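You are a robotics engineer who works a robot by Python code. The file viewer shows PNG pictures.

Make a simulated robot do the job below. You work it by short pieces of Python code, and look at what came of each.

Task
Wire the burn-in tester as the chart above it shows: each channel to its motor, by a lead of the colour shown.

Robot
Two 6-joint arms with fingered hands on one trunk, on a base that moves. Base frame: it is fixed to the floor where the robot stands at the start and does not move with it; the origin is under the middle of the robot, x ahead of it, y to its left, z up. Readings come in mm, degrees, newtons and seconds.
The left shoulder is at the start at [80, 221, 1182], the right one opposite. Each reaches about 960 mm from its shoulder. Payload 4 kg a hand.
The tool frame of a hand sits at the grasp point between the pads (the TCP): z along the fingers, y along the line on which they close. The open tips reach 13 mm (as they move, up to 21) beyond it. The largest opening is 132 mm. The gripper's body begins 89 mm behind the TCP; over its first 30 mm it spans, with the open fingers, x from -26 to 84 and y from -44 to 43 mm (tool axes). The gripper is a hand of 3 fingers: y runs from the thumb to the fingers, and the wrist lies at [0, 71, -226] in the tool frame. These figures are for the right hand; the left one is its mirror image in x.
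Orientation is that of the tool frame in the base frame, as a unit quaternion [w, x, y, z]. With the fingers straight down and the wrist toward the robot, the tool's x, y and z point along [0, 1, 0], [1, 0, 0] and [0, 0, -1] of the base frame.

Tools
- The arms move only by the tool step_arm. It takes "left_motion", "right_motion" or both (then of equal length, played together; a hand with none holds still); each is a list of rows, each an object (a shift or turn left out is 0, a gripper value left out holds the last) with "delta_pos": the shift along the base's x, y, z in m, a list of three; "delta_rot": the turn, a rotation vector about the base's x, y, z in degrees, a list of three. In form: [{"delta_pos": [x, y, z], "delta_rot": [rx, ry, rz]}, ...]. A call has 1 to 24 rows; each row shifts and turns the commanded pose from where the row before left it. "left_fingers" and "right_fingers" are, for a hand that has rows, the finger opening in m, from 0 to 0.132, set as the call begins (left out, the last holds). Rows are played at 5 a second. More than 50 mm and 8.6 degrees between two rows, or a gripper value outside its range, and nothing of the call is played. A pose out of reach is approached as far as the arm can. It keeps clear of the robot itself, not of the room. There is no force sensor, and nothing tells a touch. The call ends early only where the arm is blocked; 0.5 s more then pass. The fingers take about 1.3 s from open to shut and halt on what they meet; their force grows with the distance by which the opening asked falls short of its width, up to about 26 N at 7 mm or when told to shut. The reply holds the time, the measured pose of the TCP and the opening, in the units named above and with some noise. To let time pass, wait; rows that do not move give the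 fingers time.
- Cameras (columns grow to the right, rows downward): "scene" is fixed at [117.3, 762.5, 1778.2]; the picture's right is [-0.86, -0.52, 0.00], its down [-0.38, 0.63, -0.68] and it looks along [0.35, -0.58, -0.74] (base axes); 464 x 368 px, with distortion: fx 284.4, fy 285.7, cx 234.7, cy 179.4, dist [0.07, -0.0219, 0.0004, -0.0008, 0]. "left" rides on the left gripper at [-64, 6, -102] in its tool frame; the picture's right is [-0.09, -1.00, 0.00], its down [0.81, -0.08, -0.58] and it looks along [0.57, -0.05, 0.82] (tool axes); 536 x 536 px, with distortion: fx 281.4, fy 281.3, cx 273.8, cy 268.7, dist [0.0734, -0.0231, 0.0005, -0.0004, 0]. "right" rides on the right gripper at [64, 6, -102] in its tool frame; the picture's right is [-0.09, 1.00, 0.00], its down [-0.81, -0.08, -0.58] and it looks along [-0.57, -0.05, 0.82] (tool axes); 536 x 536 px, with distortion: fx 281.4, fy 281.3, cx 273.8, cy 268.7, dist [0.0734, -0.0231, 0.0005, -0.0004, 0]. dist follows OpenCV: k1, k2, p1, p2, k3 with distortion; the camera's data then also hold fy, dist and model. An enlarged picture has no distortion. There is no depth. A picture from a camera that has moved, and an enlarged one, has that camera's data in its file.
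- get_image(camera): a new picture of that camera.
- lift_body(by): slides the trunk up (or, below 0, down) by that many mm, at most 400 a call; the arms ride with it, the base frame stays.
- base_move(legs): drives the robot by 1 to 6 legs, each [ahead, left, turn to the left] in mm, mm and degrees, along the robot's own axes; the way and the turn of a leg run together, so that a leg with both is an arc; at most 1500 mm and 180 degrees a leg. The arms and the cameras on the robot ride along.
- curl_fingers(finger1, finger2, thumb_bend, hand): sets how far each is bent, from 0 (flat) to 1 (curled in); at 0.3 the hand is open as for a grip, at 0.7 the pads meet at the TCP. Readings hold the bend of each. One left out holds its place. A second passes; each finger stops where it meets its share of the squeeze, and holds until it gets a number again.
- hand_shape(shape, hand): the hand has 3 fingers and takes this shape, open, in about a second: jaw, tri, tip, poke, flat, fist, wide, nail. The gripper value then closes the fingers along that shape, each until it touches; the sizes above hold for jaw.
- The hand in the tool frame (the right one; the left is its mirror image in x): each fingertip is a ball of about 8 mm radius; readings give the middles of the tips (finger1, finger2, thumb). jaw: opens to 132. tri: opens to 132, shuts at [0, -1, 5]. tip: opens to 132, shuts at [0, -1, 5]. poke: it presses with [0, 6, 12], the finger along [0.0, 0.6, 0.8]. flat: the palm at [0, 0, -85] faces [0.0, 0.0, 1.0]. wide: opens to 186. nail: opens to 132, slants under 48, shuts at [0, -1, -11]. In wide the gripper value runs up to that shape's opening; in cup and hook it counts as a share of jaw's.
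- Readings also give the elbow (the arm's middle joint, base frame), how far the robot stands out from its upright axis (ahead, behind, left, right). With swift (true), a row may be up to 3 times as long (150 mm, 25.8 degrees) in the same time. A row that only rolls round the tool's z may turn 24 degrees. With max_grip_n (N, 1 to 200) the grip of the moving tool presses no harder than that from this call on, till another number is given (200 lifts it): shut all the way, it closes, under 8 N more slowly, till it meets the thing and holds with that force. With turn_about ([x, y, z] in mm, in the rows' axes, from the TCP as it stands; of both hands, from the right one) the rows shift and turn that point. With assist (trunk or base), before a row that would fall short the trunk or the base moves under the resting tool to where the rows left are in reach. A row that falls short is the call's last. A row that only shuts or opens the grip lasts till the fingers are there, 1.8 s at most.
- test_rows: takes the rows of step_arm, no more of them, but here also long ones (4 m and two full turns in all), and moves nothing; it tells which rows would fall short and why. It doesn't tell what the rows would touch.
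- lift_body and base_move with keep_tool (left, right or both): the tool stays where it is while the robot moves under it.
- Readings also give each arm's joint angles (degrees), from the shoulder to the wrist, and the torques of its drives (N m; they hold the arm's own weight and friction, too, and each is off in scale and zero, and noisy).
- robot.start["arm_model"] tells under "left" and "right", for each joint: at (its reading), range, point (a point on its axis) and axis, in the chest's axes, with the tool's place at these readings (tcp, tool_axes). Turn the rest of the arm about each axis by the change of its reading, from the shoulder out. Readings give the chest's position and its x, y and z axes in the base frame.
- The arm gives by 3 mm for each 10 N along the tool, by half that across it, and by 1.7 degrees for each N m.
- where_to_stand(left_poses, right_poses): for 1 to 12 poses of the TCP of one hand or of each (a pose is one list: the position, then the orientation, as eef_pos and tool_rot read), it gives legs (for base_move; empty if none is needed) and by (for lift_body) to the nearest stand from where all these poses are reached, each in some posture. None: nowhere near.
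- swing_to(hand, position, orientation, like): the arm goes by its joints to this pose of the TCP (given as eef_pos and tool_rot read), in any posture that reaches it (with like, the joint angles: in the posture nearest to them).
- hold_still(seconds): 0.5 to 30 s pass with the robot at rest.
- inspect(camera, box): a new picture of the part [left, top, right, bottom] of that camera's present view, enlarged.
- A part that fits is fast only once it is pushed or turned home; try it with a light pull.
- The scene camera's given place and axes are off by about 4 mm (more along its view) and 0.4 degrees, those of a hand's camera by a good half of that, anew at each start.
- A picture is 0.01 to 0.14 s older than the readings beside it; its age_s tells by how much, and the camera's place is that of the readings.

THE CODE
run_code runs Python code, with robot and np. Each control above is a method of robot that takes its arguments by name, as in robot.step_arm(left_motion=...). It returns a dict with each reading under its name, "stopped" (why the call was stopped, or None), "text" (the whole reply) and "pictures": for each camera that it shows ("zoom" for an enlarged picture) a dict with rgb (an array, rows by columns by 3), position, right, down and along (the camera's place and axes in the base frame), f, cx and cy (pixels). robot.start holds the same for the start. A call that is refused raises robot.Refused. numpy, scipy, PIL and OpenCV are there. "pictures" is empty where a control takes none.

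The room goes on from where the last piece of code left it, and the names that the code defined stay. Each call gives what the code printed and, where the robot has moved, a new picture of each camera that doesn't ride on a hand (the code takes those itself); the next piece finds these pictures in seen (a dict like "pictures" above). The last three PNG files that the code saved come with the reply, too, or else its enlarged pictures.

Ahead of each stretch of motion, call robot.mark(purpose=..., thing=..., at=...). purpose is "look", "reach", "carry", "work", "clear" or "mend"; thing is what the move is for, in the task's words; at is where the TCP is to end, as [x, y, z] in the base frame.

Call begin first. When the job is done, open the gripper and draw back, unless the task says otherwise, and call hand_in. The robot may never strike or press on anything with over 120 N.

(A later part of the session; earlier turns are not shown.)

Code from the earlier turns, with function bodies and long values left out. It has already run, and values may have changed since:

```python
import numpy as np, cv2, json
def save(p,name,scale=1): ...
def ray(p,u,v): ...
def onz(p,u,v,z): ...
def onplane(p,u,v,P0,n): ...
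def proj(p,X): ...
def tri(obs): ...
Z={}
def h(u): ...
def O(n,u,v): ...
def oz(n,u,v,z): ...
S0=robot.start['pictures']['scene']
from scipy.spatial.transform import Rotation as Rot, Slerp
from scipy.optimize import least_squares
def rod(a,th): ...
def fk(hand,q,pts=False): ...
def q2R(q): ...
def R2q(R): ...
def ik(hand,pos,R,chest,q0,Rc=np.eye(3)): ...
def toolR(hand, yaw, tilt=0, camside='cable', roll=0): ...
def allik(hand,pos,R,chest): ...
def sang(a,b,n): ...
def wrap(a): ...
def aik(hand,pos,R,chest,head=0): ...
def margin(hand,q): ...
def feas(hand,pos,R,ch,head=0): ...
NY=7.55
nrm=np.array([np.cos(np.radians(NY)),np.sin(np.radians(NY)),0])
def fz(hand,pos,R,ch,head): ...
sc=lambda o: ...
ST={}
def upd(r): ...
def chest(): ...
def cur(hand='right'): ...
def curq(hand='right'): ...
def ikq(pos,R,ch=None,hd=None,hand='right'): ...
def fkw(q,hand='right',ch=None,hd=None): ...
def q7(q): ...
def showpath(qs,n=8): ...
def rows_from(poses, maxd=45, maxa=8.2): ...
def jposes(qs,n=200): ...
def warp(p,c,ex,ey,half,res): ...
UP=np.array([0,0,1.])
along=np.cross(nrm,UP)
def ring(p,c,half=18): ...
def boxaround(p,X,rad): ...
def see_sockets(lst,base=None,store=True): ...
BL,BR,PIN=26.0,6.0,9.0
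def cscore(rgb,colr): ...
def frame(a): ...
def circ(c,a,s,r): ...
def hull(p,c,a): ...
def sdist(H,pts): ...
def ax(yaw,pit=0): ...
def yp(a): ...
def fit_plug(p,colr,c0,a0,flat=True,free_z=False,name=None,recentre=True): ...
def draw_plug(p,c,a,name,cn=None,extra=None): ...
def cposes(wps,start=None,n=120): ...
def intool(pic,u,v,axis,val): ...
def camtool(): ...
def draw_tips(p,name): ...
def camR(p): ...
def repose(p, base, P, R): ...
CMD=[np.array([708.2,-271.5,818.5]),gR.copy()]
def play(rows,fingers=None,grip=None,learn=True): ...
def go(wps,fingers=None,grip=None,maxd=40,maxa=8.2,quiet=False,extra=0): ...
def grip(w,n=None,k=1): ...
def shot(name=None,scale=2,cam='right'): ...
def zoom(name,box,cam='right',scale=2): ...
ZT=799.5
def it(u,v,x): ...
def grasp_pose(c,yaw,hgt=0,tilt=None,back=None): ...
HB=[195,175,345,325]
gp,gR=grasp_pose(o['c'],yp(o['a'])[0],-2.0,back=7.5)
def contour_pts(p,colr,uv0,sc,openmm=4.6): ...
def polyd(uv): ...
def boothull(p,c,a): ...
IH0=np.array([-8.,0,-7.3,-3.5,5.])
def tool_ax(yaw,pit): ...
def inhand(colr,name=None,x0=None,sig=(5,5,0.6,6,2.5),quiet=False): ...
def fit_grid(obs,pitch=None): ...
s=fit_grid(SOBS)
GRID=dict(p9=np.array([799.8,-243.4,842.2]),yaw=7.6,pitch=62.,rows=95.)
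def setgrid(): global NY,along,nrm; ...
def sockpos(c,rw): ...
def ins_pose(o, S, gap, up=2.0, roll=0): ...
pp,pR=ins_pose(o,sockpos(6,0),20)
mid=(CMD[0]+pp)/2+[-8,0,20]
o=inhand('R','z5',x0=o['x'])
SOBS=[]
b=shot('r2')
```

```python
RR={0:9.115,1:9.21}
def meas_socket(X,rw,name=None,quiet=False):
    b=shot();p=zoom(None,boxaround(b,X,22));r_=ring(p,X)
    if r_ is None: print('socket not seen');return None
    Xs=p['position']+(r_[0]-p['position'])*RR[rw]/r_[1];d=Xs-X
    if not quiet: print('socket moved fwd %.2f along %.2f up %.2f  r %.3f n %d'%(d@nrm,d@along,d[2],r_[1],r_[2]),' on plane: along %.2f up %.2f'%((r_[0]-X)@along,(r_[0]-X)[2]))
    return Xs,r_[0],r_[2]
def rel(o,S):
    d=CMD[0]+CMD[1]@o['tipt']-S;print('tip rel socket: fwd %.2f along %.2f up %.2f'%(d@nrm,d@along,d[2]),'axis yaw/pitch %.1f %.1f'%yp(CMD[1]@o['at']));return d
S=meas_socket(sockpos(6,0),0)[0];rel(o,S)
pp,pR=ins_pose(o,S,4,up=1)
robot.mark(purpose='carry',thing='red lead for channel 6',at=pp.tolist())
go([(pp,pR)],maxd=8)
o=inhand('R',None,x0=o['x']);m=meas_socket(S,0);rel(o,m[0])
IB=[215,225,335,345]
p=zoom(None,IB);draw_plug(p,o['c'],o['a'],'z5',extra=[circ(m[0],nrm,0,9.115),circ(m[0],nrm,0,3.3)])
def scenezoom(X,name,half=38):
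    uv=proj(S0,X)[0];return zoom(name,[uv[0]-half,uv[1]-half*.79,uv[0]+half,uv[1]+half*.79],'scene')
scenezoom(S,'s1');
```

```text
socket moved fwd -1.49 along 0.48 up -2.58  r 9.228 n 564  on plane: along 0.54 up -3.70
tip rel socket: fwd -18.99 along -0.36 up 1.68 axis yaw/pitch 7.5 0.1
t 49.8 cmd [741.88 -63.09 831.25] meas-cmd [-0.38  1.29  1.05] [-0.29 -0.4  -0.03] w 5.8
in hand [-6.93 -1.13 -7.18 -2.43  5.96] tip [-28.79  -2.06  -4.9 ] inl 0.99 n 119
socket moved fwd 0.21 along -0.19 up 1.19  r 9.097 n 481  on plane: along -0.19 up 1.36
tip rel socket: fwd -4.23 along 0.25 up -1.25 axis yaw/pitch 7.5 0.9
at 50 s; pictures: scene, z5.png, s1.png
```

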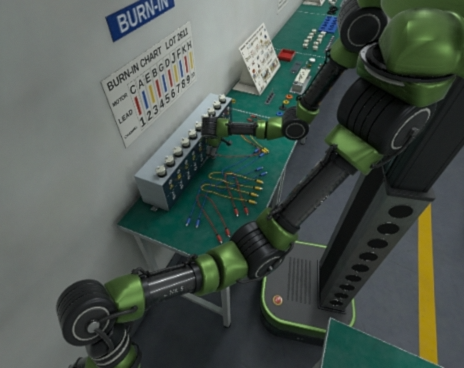

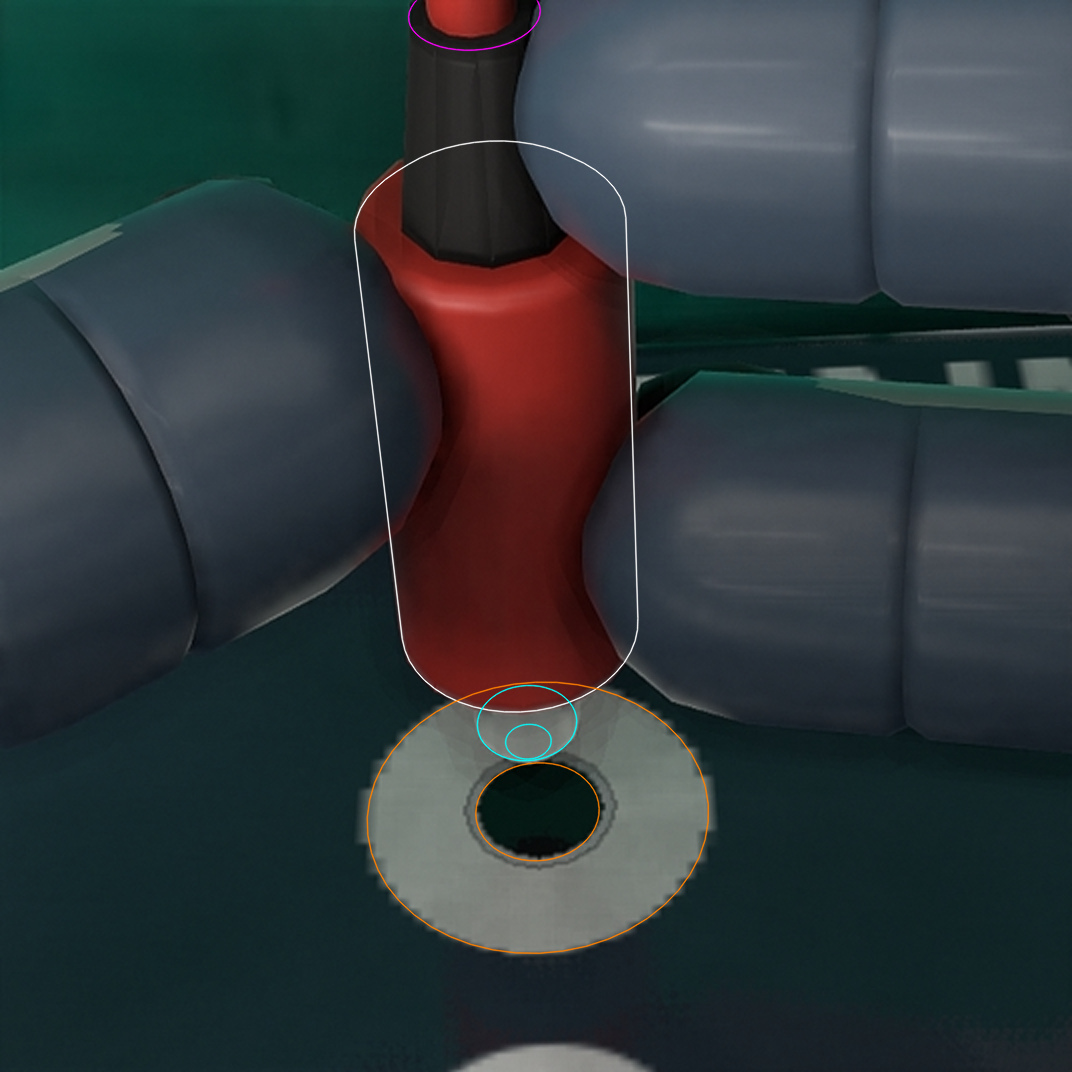

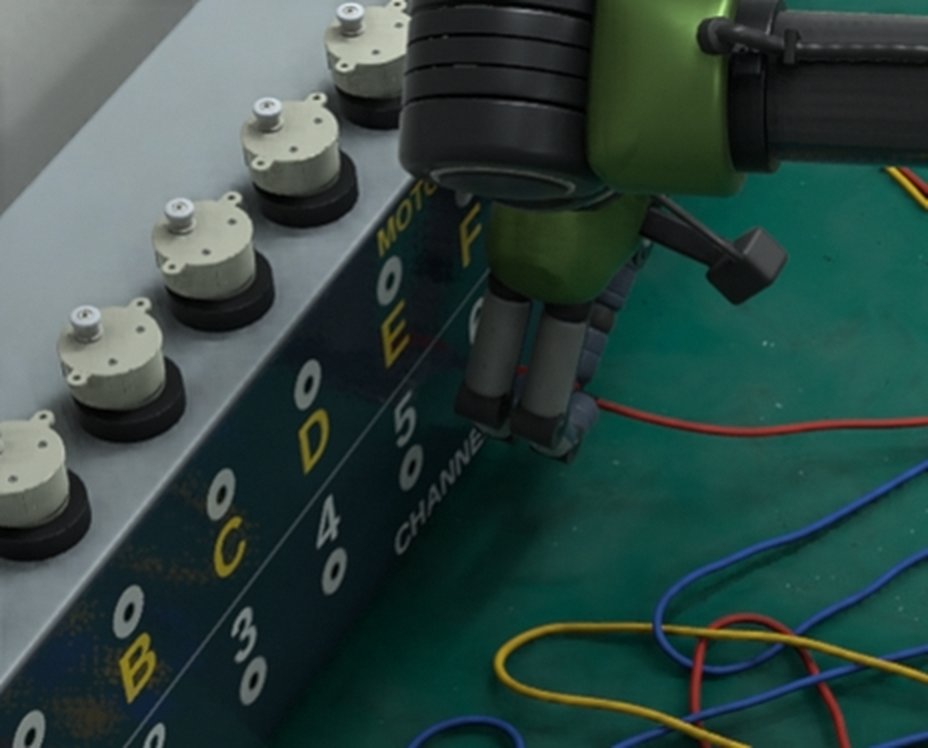

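```python
S=m[0]
robot.mark(purpose='work',thing='red lead for channel 6',at=(CMD[0]+13*nrm).tolist())
pp,pR=ins_pose(o,S,2,up=1);p2,_=ins_pose(o,S,-3,up=1)
go([(pp,pR),(p2,pR)],maxd=2.5,extra=1);print(ST['right_joint torques'],ST['right_fingertips'])
o=inhand('R',None,x0=o['x']);m=meas_socket(S,0);rel(o,m[0])
p=zoom(None,IB);draw_plug(p,o['c'],o['a'],'z5',extra=[circ(m[0],nrm,0,9.115),circ(m[0],nrm,0,3.3)])
```

```text
t 51.0 cmd [749.03 -61.94 832.45] meas-cmd [-0.73  0.74 -0.35] [-0.3  -0.31 -0.15] w 5.5
[0.77, 15.26, -1.0, 7.09, -0.52, 0.19, -0.03] [[12.1, 10.0, -11.2], [-11.0, 11.5, -10.9], [0.2, -10.6, -12.9]]
in hand [-6.43 -1.25 -7.08 -2.94  7.27] tip [-28.22  -2.37  -4.29] inl 0.98 n 117
socket moved fwd 1.42 along 0.61 up -0.74  r 8.987 n 349  on plane: along 0.55 up 0.48
tip rel socket: fwd 1.11 along -0.27 up 0.07 axis yaw/pitch 7.1 -0.3
at 51 s; pictures: scene, z5.png
```

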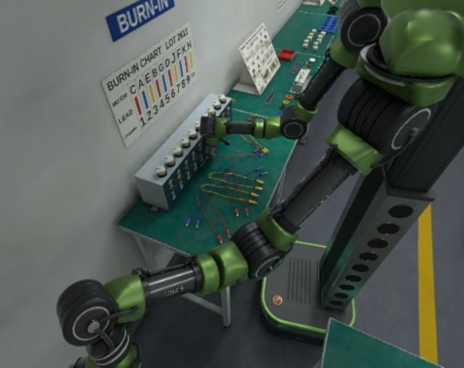

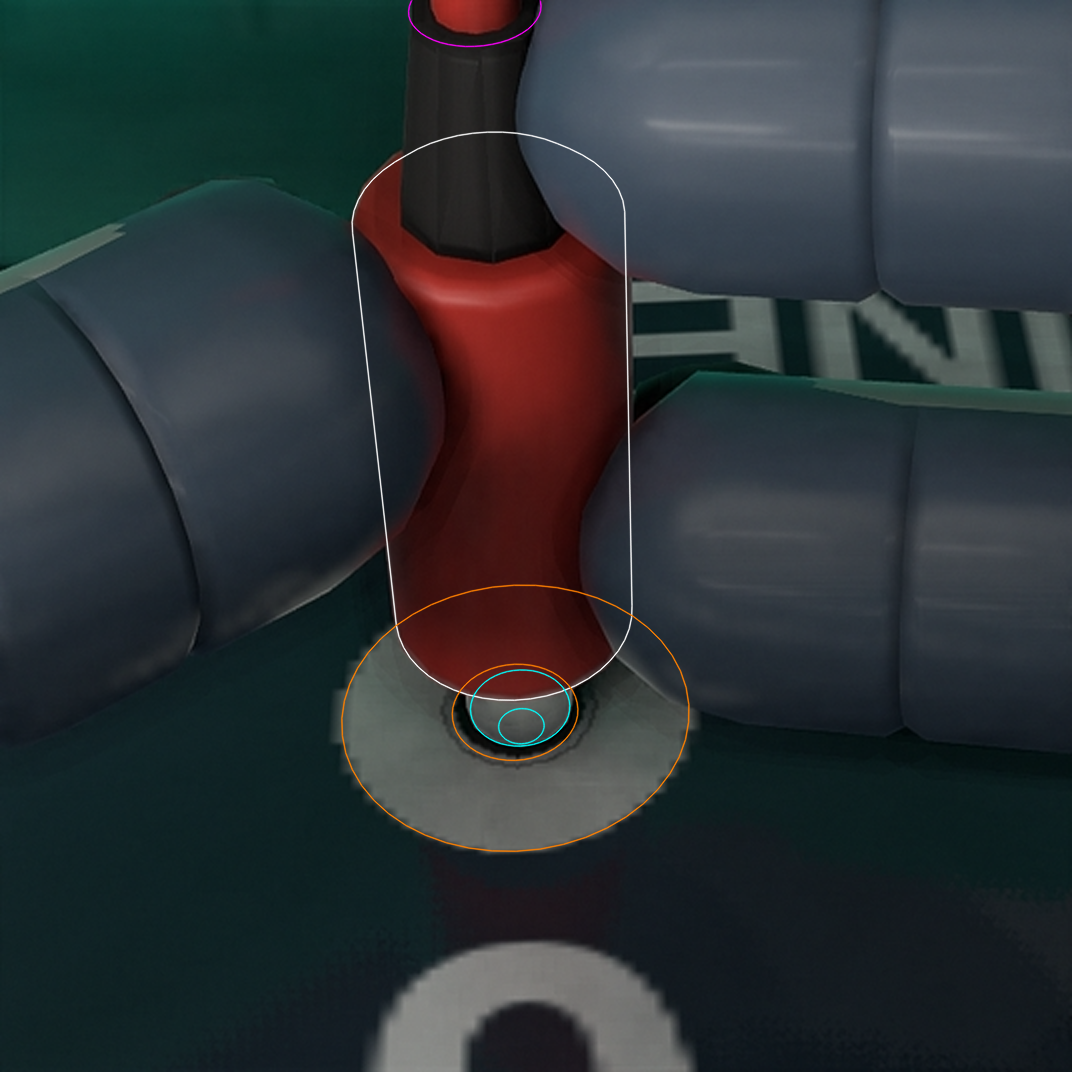

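```python
TQ=[]
def look_in(colr,S,rw,name='z5'):
    global o
    o=inhand(colr,None,x0=o['x']) or o;m=meas_socket(S,rw)
    S2=S if m is None else m[0]
    d=rel(o,S2)
    p=zoom(None,IB);draw_plug(p,o['c'],o['a'],name,extra=[circ(S2,nrm,0,9.115),circ(S2,nrm,0,3.3)])
    return S2,d
go([(CMD[0]+4*nrm,CMD[1])],maxd=2,extra=1);print(ST['right_joint torques'],ST['right_fingertips'],curq())
look_in('R',S,0);
```

```text
t 52.2 cmd [752.99 -61.41 832.45] meas-cmd [-2.39  0.51 -0.55] [-0.31 -0.31 -0.04] w 5.7
[0.53, 16.98, 0.01, 7.72, -0.73, 0.88, 0.24] [[12.1, 10.0, -11.2], [-11.0, 11.5, -10.9], [0.2, -10.6, -12.9]] [ -2.1  15.4  70.7 -40.8 -89.8 -73.3]
in hand [-6.23 -1.14 -7.14 -2.54  5.13] tip [-28.12  -2.12  -5.18] inl 0.93 n 115
socket moved fwd 3.28 along 0.41 up -0.12  r 8.812 n 325  on plane: along 0.25 up 2.75
tip rel socket: fwd 3.03 along -0.32 up 0.31 axis yaw/pitch 7.5 1.8
at 52 s; pictures: scene, z5.png
```

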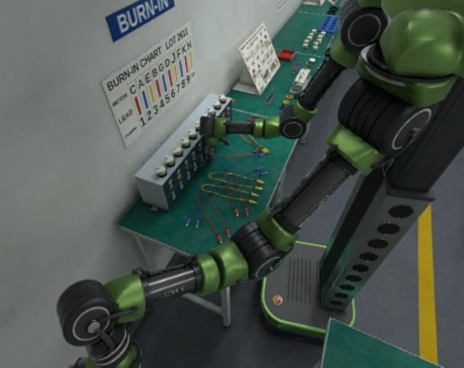

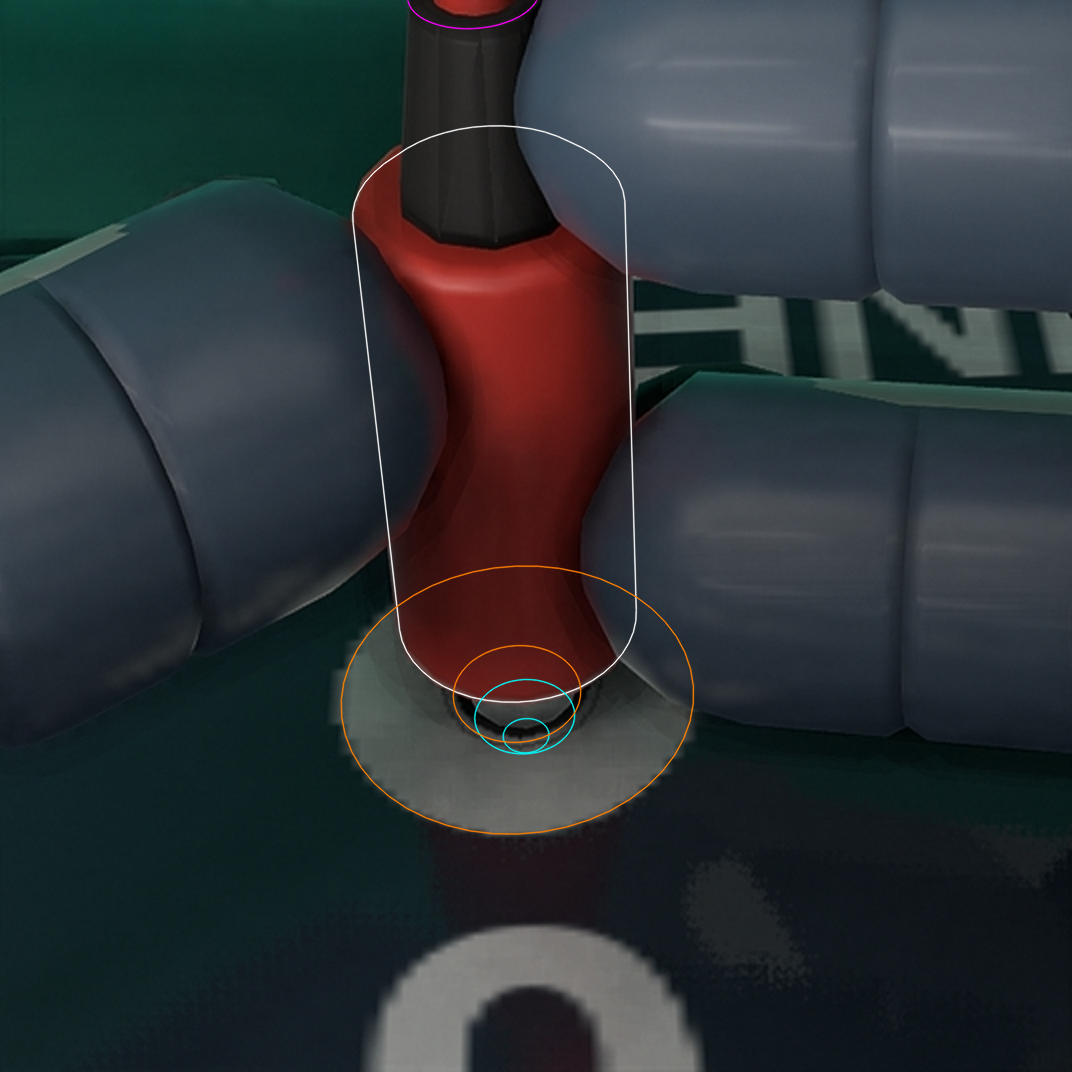

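```python
go([(CMD[0]+5*nrm,CMD[1])],maxd=2,extra=1);print(ST['right_joint torques'],ST['right_fingertips'],curq())
look_in('R',S,0);scenezoom(S,'s1');
```

```text
t 53.1 cmd [757.95 -60.75 832.45] meas-cmd [-3.95  1.15  2.05] [-0.31 -0.2  -0.15] w 5.6
[0.65, 20.09, -0.17, 9.11, -0.95, 1.56, 0.42] [[11.4, 9.9, -9.4], [-11.0, 11.5, -10.9], [0.2, -10.6, -12.9]] [ -2.   16.1  69.9 -40.8 -89.8 -73.3]
in hand [-4.15 -1.18 -6.96 -2.71  6.36] tip [-25.99  -2.21  -4.52] inl 0.89 n 109
socket moved fwd 5.39 along 0.81 up -1.61  r 8.603 n 270  on plane: along 0.52 up 3.33
tip rel socket: fwd 3.89 along -0.53 up 0.90 axis yaw/pitch 7.3 0.6
at 53 s; pictures: scene, z5.png, s1.png
```

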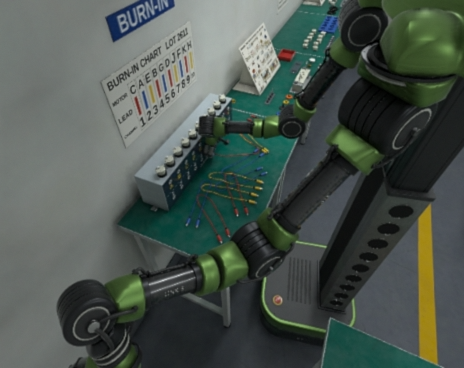

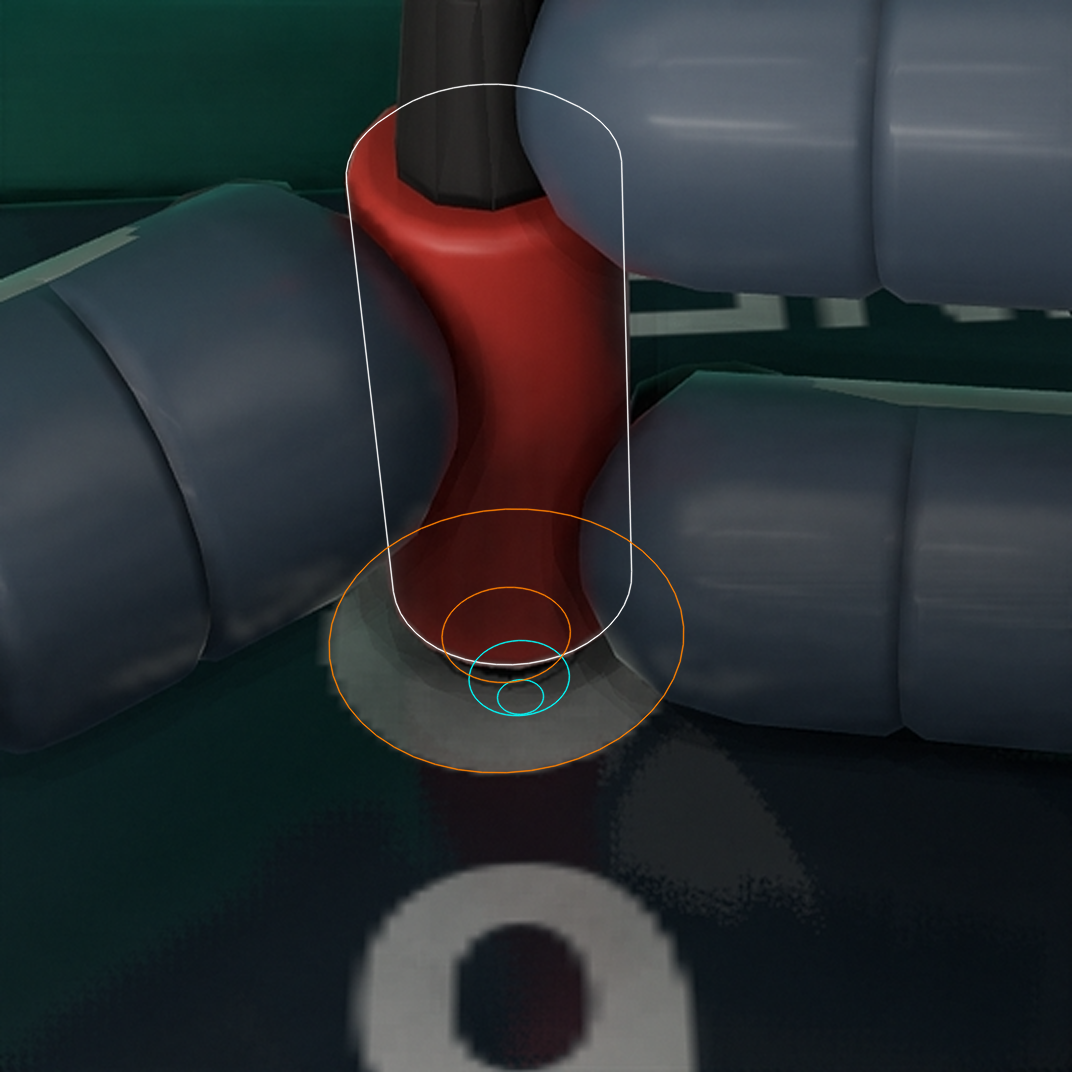

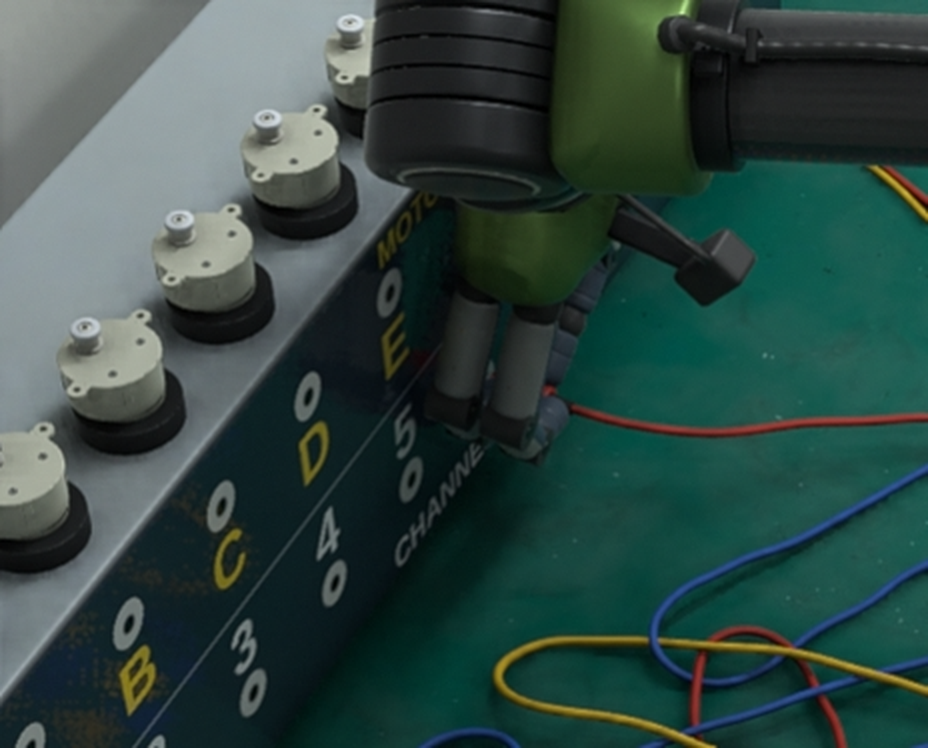

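```python
grip(0,200);print(ST['right_joint torques'])
look_in('R',S,0,'z4')
go([(CMD[0]+3*nrm,CMD[1])],maxd=2,extra=1);print(ST['right_joint torques'],ST['right_fingertips'],curq())
look_in('R',S,0);
```

```text
t 53.7 w 4.8 [[11.4, 9.9, -9.4], [-11.6, 10.3, -10.4], [-0.8, -9.1, -14.8]] meas-cmd [-4.15  0.45  1.55]
[0.92, 18.78, -0.44, 8.93, -0.92, 1.17, 0.4]
in hand [-4.49 -0.77 -6.95 -3.26  6.66] tip [-26.31  -2.01  -4.4 ] inl 0.57 n 88
socket moved fwd -8.88 along 14.48 up -3.70  r 10.106 n 225  on plane: along 16.51 up -13.49
tip rel socket: fwd 18.48 along -14.42 up 2.90 axis yaw/pitch 6.8 0.3
t 54.5 cmd [760.92 -60.36 832.45] meas-cmd [-3.62  0.56  0.55] [-0.32 -0.2  -0.04] w 5.0
[1.33, 18.87, 0.01, 8.58, -1.09, 1.12, 0.42] [[11.4, 9.9, -9.4], [-11.6, 10.3, -10.4], [-0.8, -9.1, -14.8]] [ -1.9  16.6  69.1 -40.8 -89.4 -73.3]
in hand [-4.37 -0.72 -6.97 -3.23  6.56] tip [-26.19  -1.96  -4.46] inl 0.58 n 89
socket moved fwd 3.31 along 15.00 up -13.14  r 8.782 n 239  on plane: along 14.30 up -9.51
tip rel socket: fwd 9.16 along -14.99 up 12.39 axis yaw/pitch 6.8 0.4
at 55 s; pictures: scene, z4.png, z5.png
```

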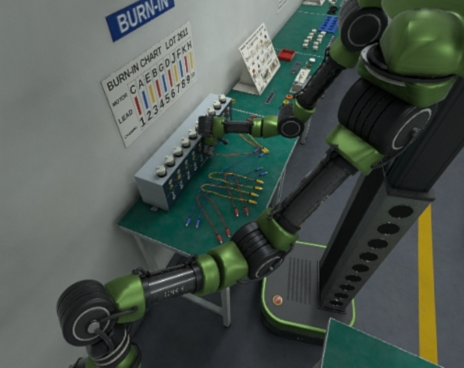

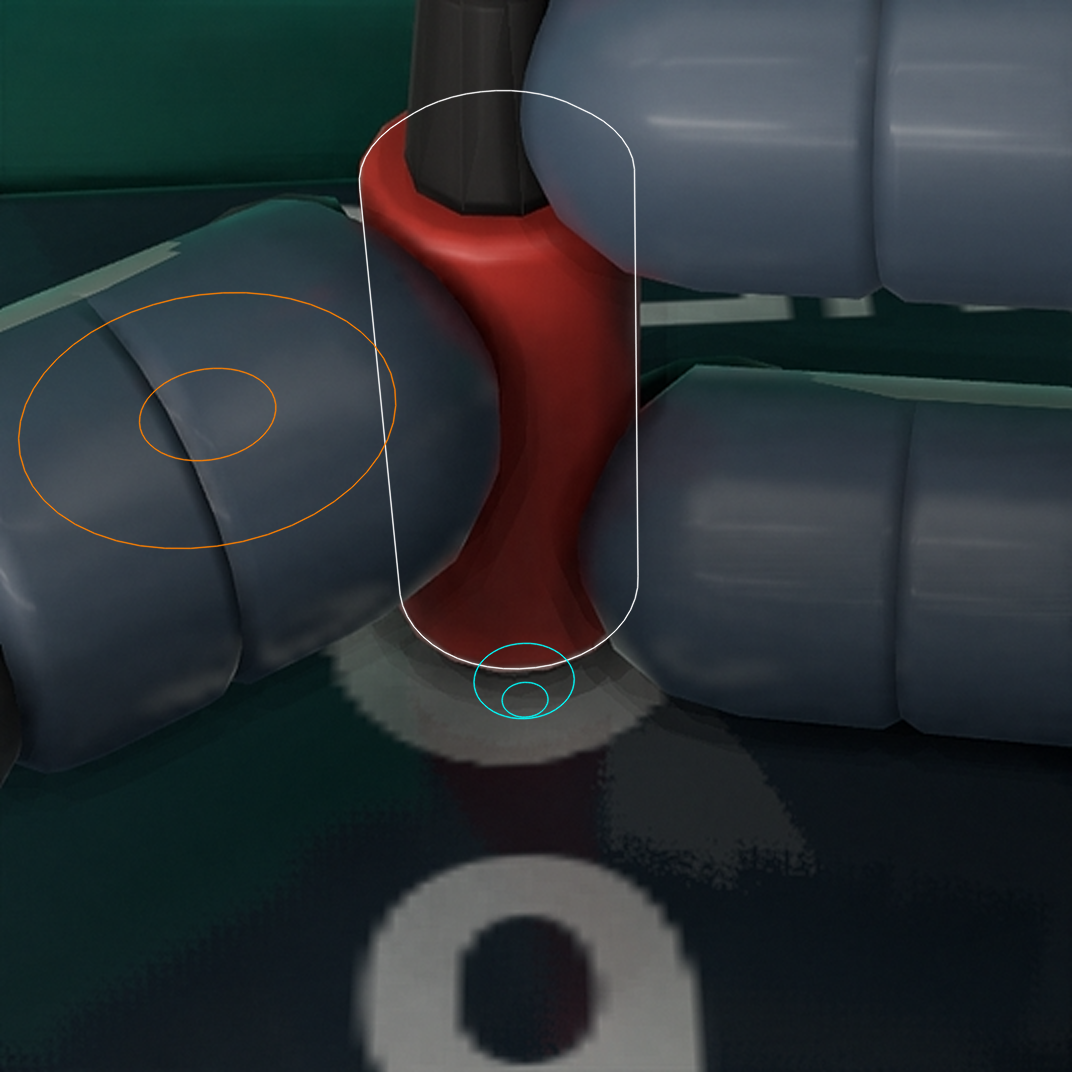

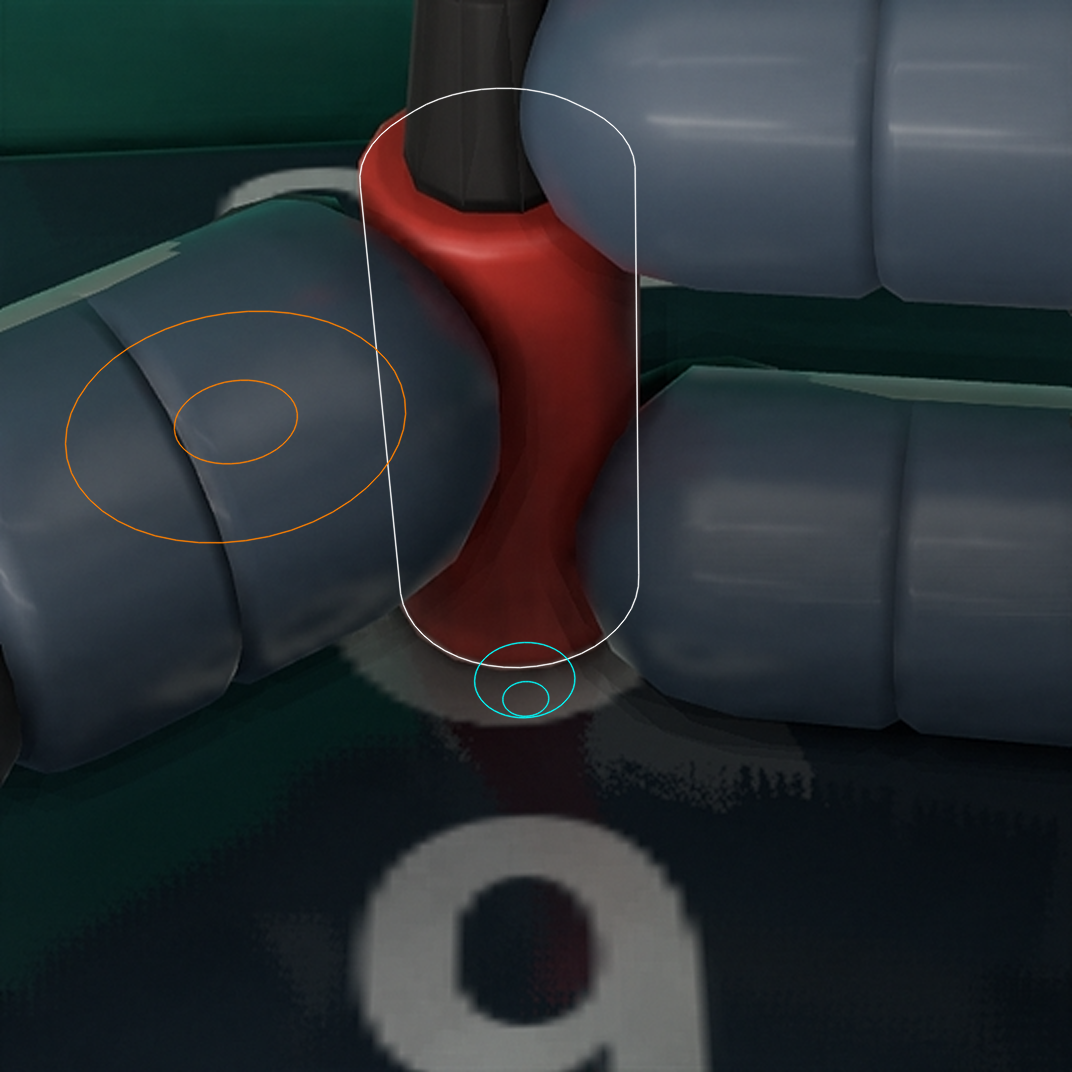

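```python
def gap_meas(colr,o,rw,p=None):
    # walk in the vertical plane of the plug axis: barrel's front top edge, then the ring's top edge
    p=p or zoom(None,IB);c=CMD[0]+CMD[1]@o['ct'];a=CMD[1]@o['at']
    F=c+a*BL/2;t=np.arange(-4,16,0.05)
    def prof(hh):
        X=F[None,None,:]+t[None,:,None]*nrm+UP*hh+np.linspace(-.8,.8,7)[:,None,None]*along
        uv=proj(p,X.reshape(-1,3)).reshape(7,-1,2).astype(np.float32);return cv2.remap(p['rgb'],uv[...,0],uv[...,1],cv2.INTER_LINEAR).astype(float).mean(0)
    from scipy.ndimage import gaussian_filter1d as gf
    cs=cscore(prof(5.9)[None],colr)[0];g=np.gradient(gf(cs,3));i=np.argmin(np.where(np.abs(t)<2.5,g,0));t1=t[i]
    pr=prof(RR[rw]);w=pr[:,1] if colr!='Y' else pr[:,2];w=pr.min(1);g=np.gradient(gf(w,3));j=np.argmin(np.where(t>t1-1.6,g,0));t2=t[j]
    print('gap barrel to panel %.2f mm (edge %.2f, contrast %.2f)'%(t2-t1,t1,-g[j]));return t2-t1
gap_meas('R',o,0)
go([(CMD[0]+2.5*nrm,CMD[1])],maxd=1.5,extra=1);print(ST['right_joint torques'],ST['right_fingertips'],curq())
o=inhand('R',None,x0=o['x']);gap_meas('R',o,0,zoom('z5',IB));
```

```text
gap barrel to panel 12.40 mm (edge -0.25, contrast 5.11)
t 55.2 cmd [763.4  -60.03 832.45] meas-cmd [-5.7   0.23  0.45] [-0.32 -0.2  -0.04] w 5.0
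[1.15, 21.21, -0.4, 8.92, -1.08, 1.84, 0.72] [[11.4, 9.9, -9.4], [-11.6, 10.3, -10.4], [-0.8, -9.1, -14.8]] [ -1.9  16.9  68.7 -40.8 -89.3 -73.2]
in hand [-4.36 -0.74 -6.98 -3.16  6.02] tip [-26.2   -1.94  -4.67] inl 0.58 n 90
gap barrel to panel 12.00 mm (edge -0.30, contrast 4.88)
at 55 s; pictures: scene, z5.png
```

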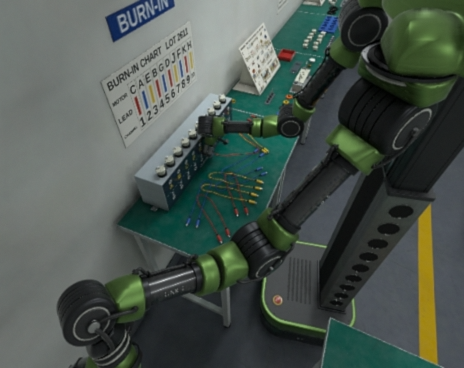

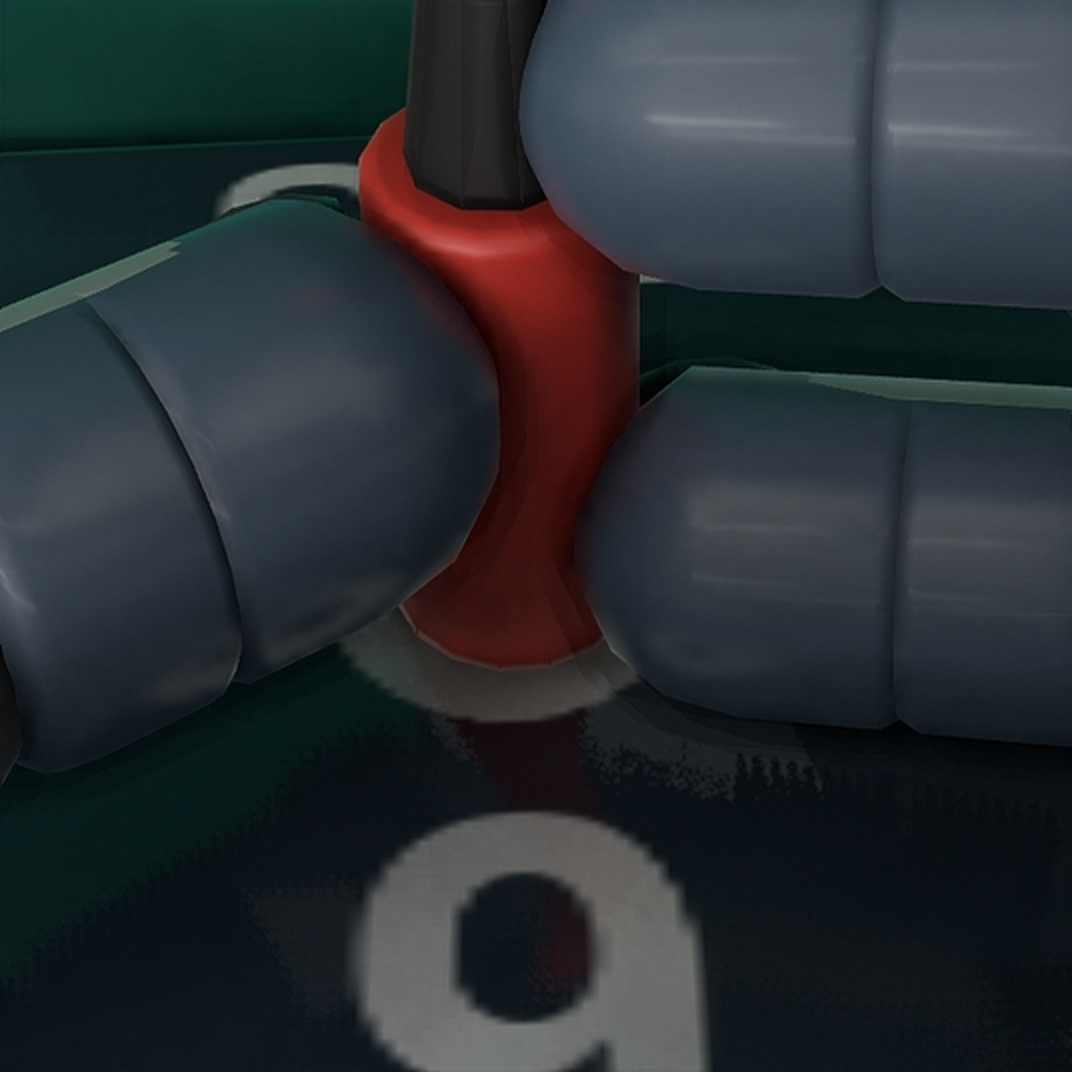

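```python
from scipy.ndimage import gaussian_filter1d as gf
def gap_meas(colr,o,rw,p=None):
    p=p or zoom(None,IB);c=CMD[0]+CMD[1]@o['ct'];a=CMD[1]@o['at']
    F=c+a*BL/2;t=np.arange(-4,9,0.05)
    def prof(hh):
        X=F[None,None,:]+t[None,:,None]*nrm+UP*hh+np.linspace(-1.5,1.5,9)[:,None,None]*along
        uv=proj(p,X.reshape(-1,3)).reshape(9,-1,2).astype(np.float32);return cv2.remap(p['rgb'],uv[...,0],uv[...,1],cv2.INTER_LINEAR).astype(float).mean(0)
    cs=cscore(prof(5.9)[None],colr)[0];g=np.gradient(gf(cs,3));i=np.argmin(np.where(np.abs(t)<2.5,g,0));t1=t[i]
    w=prof(RR[rw]).min(1);g=np.gradient(gf(w,3));j=np.argmin(np.where((t>t1-1.6)&(t<t1+6.5),g,0));t2=t[j]
    print('gap barrel to panel %.2f mm (edge %.2f, contrast %.2f)'%(t2-t1,t1,-g[j]));return t2-t1
gap_meas('R',o,0)
robot.mark(purpose='work',thing='red lead for channel 6',at=CMD[0].tolist())
go([(CMD[0]-5.5*nrm,CMD[1])],maxd=6);print(ST['right_joint torques']);gap_meas('R',o,0)
grip(17)
go([(CMD[0]-4.5*nrm-3*UP,CMD[1])],maxd=6)
zoom('z3',IB)
grip(0)
o=inhand('R','z4',x0=[-8,-1,-10,-3,6]);gap_meas('R',o,0)
go([(CMD[0]+7*nrm,CMD[1])],maxd=2.5,extra=1);print(ST['right_joint torques'])
o=inhand('R',None,x0=o['x']);gap_meas('R',o,0,zoom('z5',IB));
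```

```text
gap barrel to panel 0.35 mm (edge -0.30, contrast 4.51)
t 55.8 cmd [757.95 -60.75 832.45] meas-cmd [-0.35  0.95  0.75] [-0.19 -0.3  -0.03] w 4.9
[-1.0, 15.72, -0.95, 8.32, -0.73, 0.25, 0.01]
gap barrel to panel 0.25 mm (edge -0.50, contrast 4.70)
t 56.9 w 17.3 [[11.7, 16.5, -11.2], [-12.0, 17.8, -11.2], [0.3, -17.6, -11.0]] meas-cmd [-0.65  0.75  3.35]
t 57.8 cmd [753.49 -61.35 829.45] meas-cmd [-0.69 -0.55  0.95] [-0.3  -0.31 -0.15] w 16.9
t 59.1 w 5.5 [[12.1, 10.1, -10.5], [-12.3, 10.7, -11.2], [0.1, -9.5, -13.5]] meas-cmd [-0.39 -0.95  0.75]
in hand [-9.47 -0.24 -9.9  -3.07  7.25] tip [-31.27  -1.41  -7.13] inl 0.96 n 130
gap barrel to panel 0.30 mm (edge -0.25, contrast 6.23)
t 60.1 cmd [760.43 -60.42 829.45] meas-cmd [-6.83 -0.58  0.25] [-0.45  0.03 -0.17] w 5.6
[0.56, 21.9, -0.4, 10.62, -0.99, 2.41, 0.87]
in hand [-9.29 -0.11 -9.9  -2.59  5.59] tip [-31.16  -1.09  -7.76] inl 0.99 n 133
gap barrel to panel 0.35 mm (edge -0.35, contrast 5.84)
at 60 s; pictures: scene, z3.png, z4.png, z5.png
```

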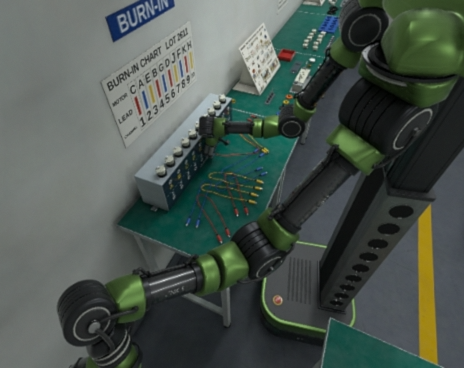

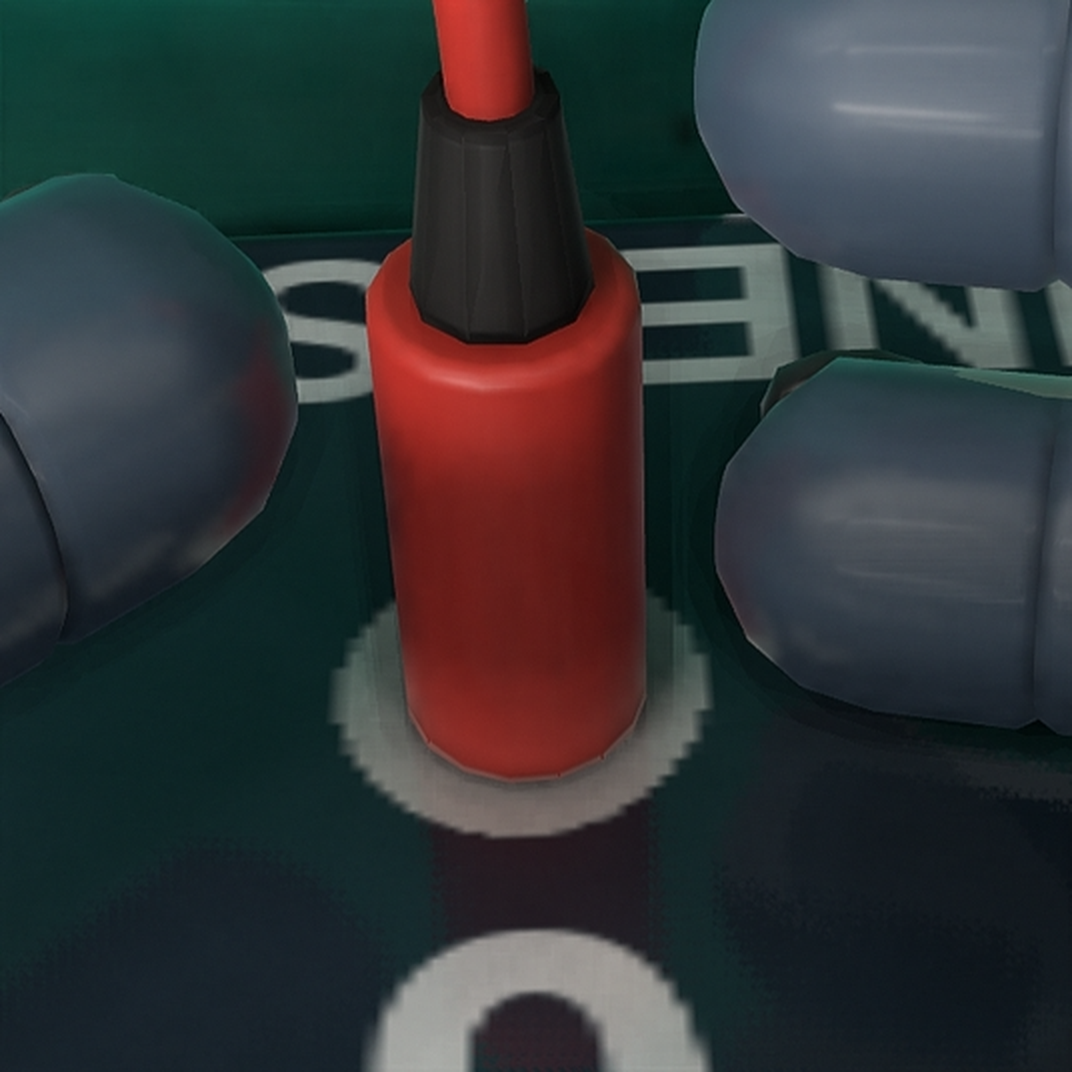

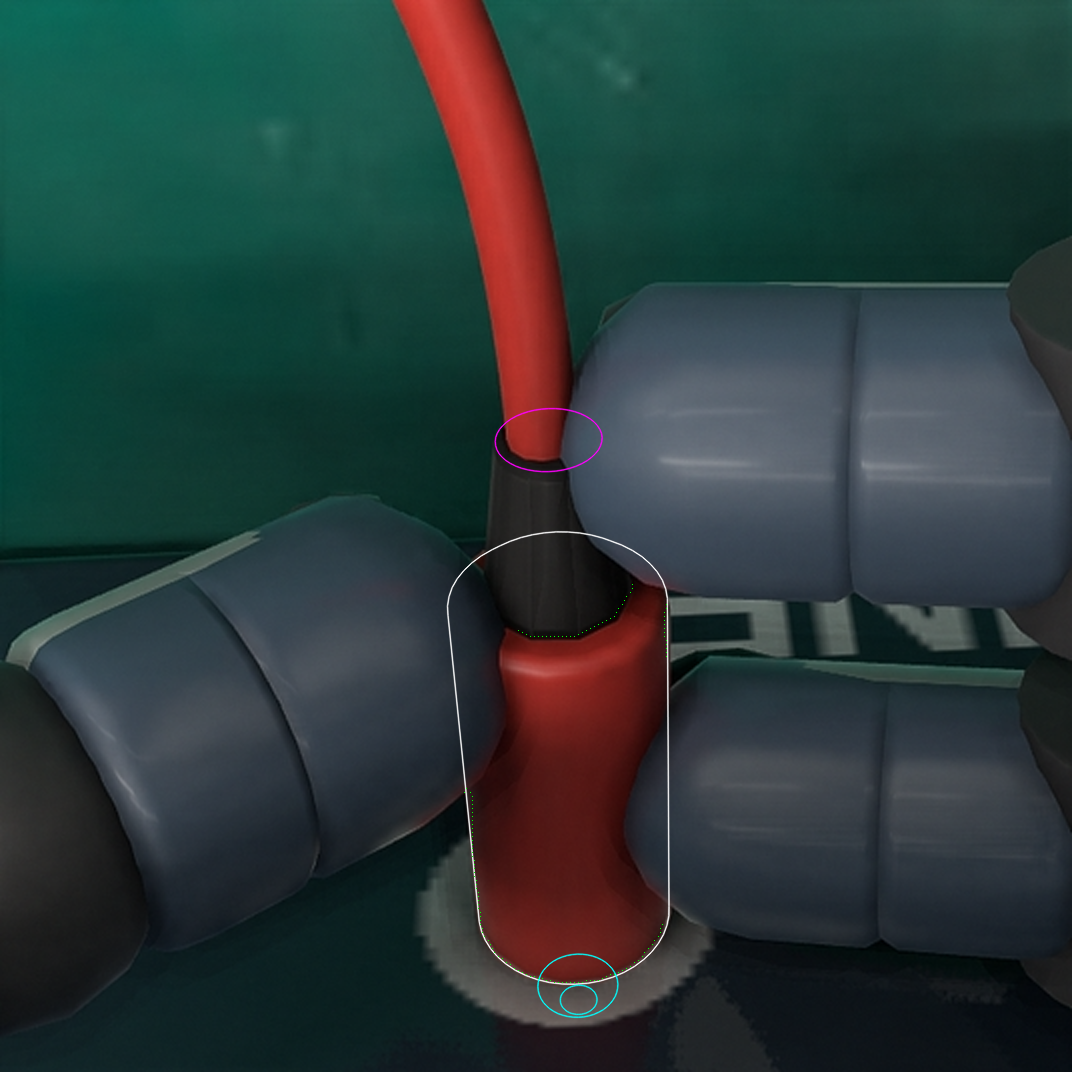

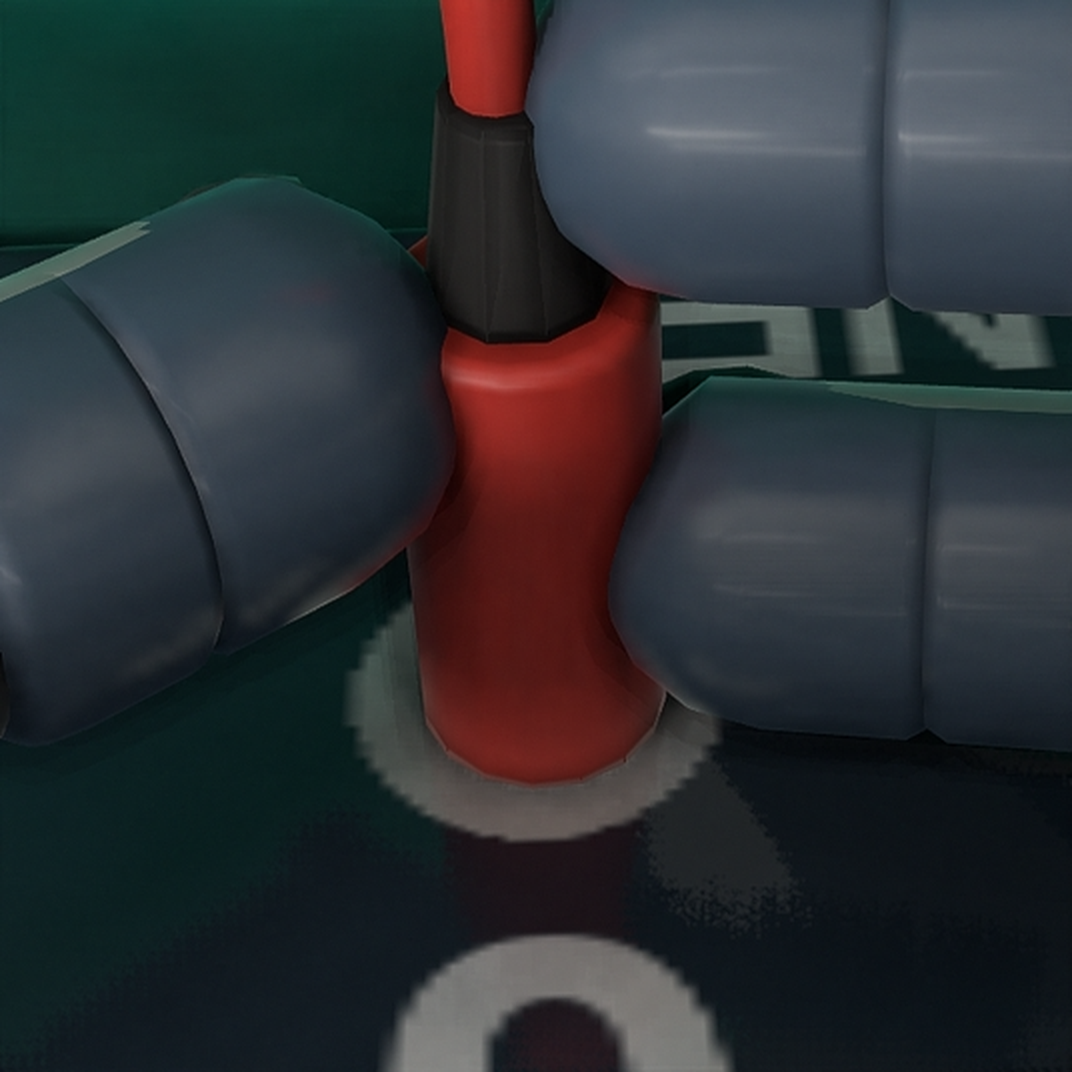

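```python
go([(CMD[0]-10.5*nrm,CMD[1])],maxd=4,extra=1);print(ST['right_joint torques'])
o=inhand('R',None,x0=o['x']);gap_meas('R',o,0)
robot.mark(purpose='clear',thing='red lead for channel 6',at=(CMD[0]-40*nrm+70*UP).tolist())
go([(CMD[0]+2.5*nrm,CMD[1])],fingers=22,maxd=1.5)
go([(CMD[0]-6*nrm+22*UP,CMD[1]),(CMD[0]-45*nrm+70*UP,CMD[1])],maxd=20)
b=shot('r2')
Z['c']=zoom('c',[205,100,310,185],'scene');Z['b']=zoom('b',[175,160,290,250],'scene')
```

```text
t 61.1 cmd [750.02 -61.81 829.45] meas-cmd [1.98 1.11 1.75] [-0.19 -0.3  -0.14] w 5.5
[-1.15, 9.99, -0.37, 6.46, 0.32, -1.16, -0.7]
in hand [-9.86 -0.44 -9.71 -4.04  7.19] tip [-31.63  -1.97  -6.96] inl 0.98 n 135
gap barrel to panel 0.35 mm (edge -0.25, contrast 6.10)
t 62.0 cmd [752.5  -61.48 829.45] meas-cmd [-2.5   0.28  0.45] [-0.43 -0.21 -0.16] w 23.1
t 63.6 cmd [707.89 -67.43 899.45] meas-cmd [-2.09  1.53  1.15] [-0.42 -0.32 -0.04] w 22.4
at 64 s; pictures: scene, r2.png, c.png, b.png
```

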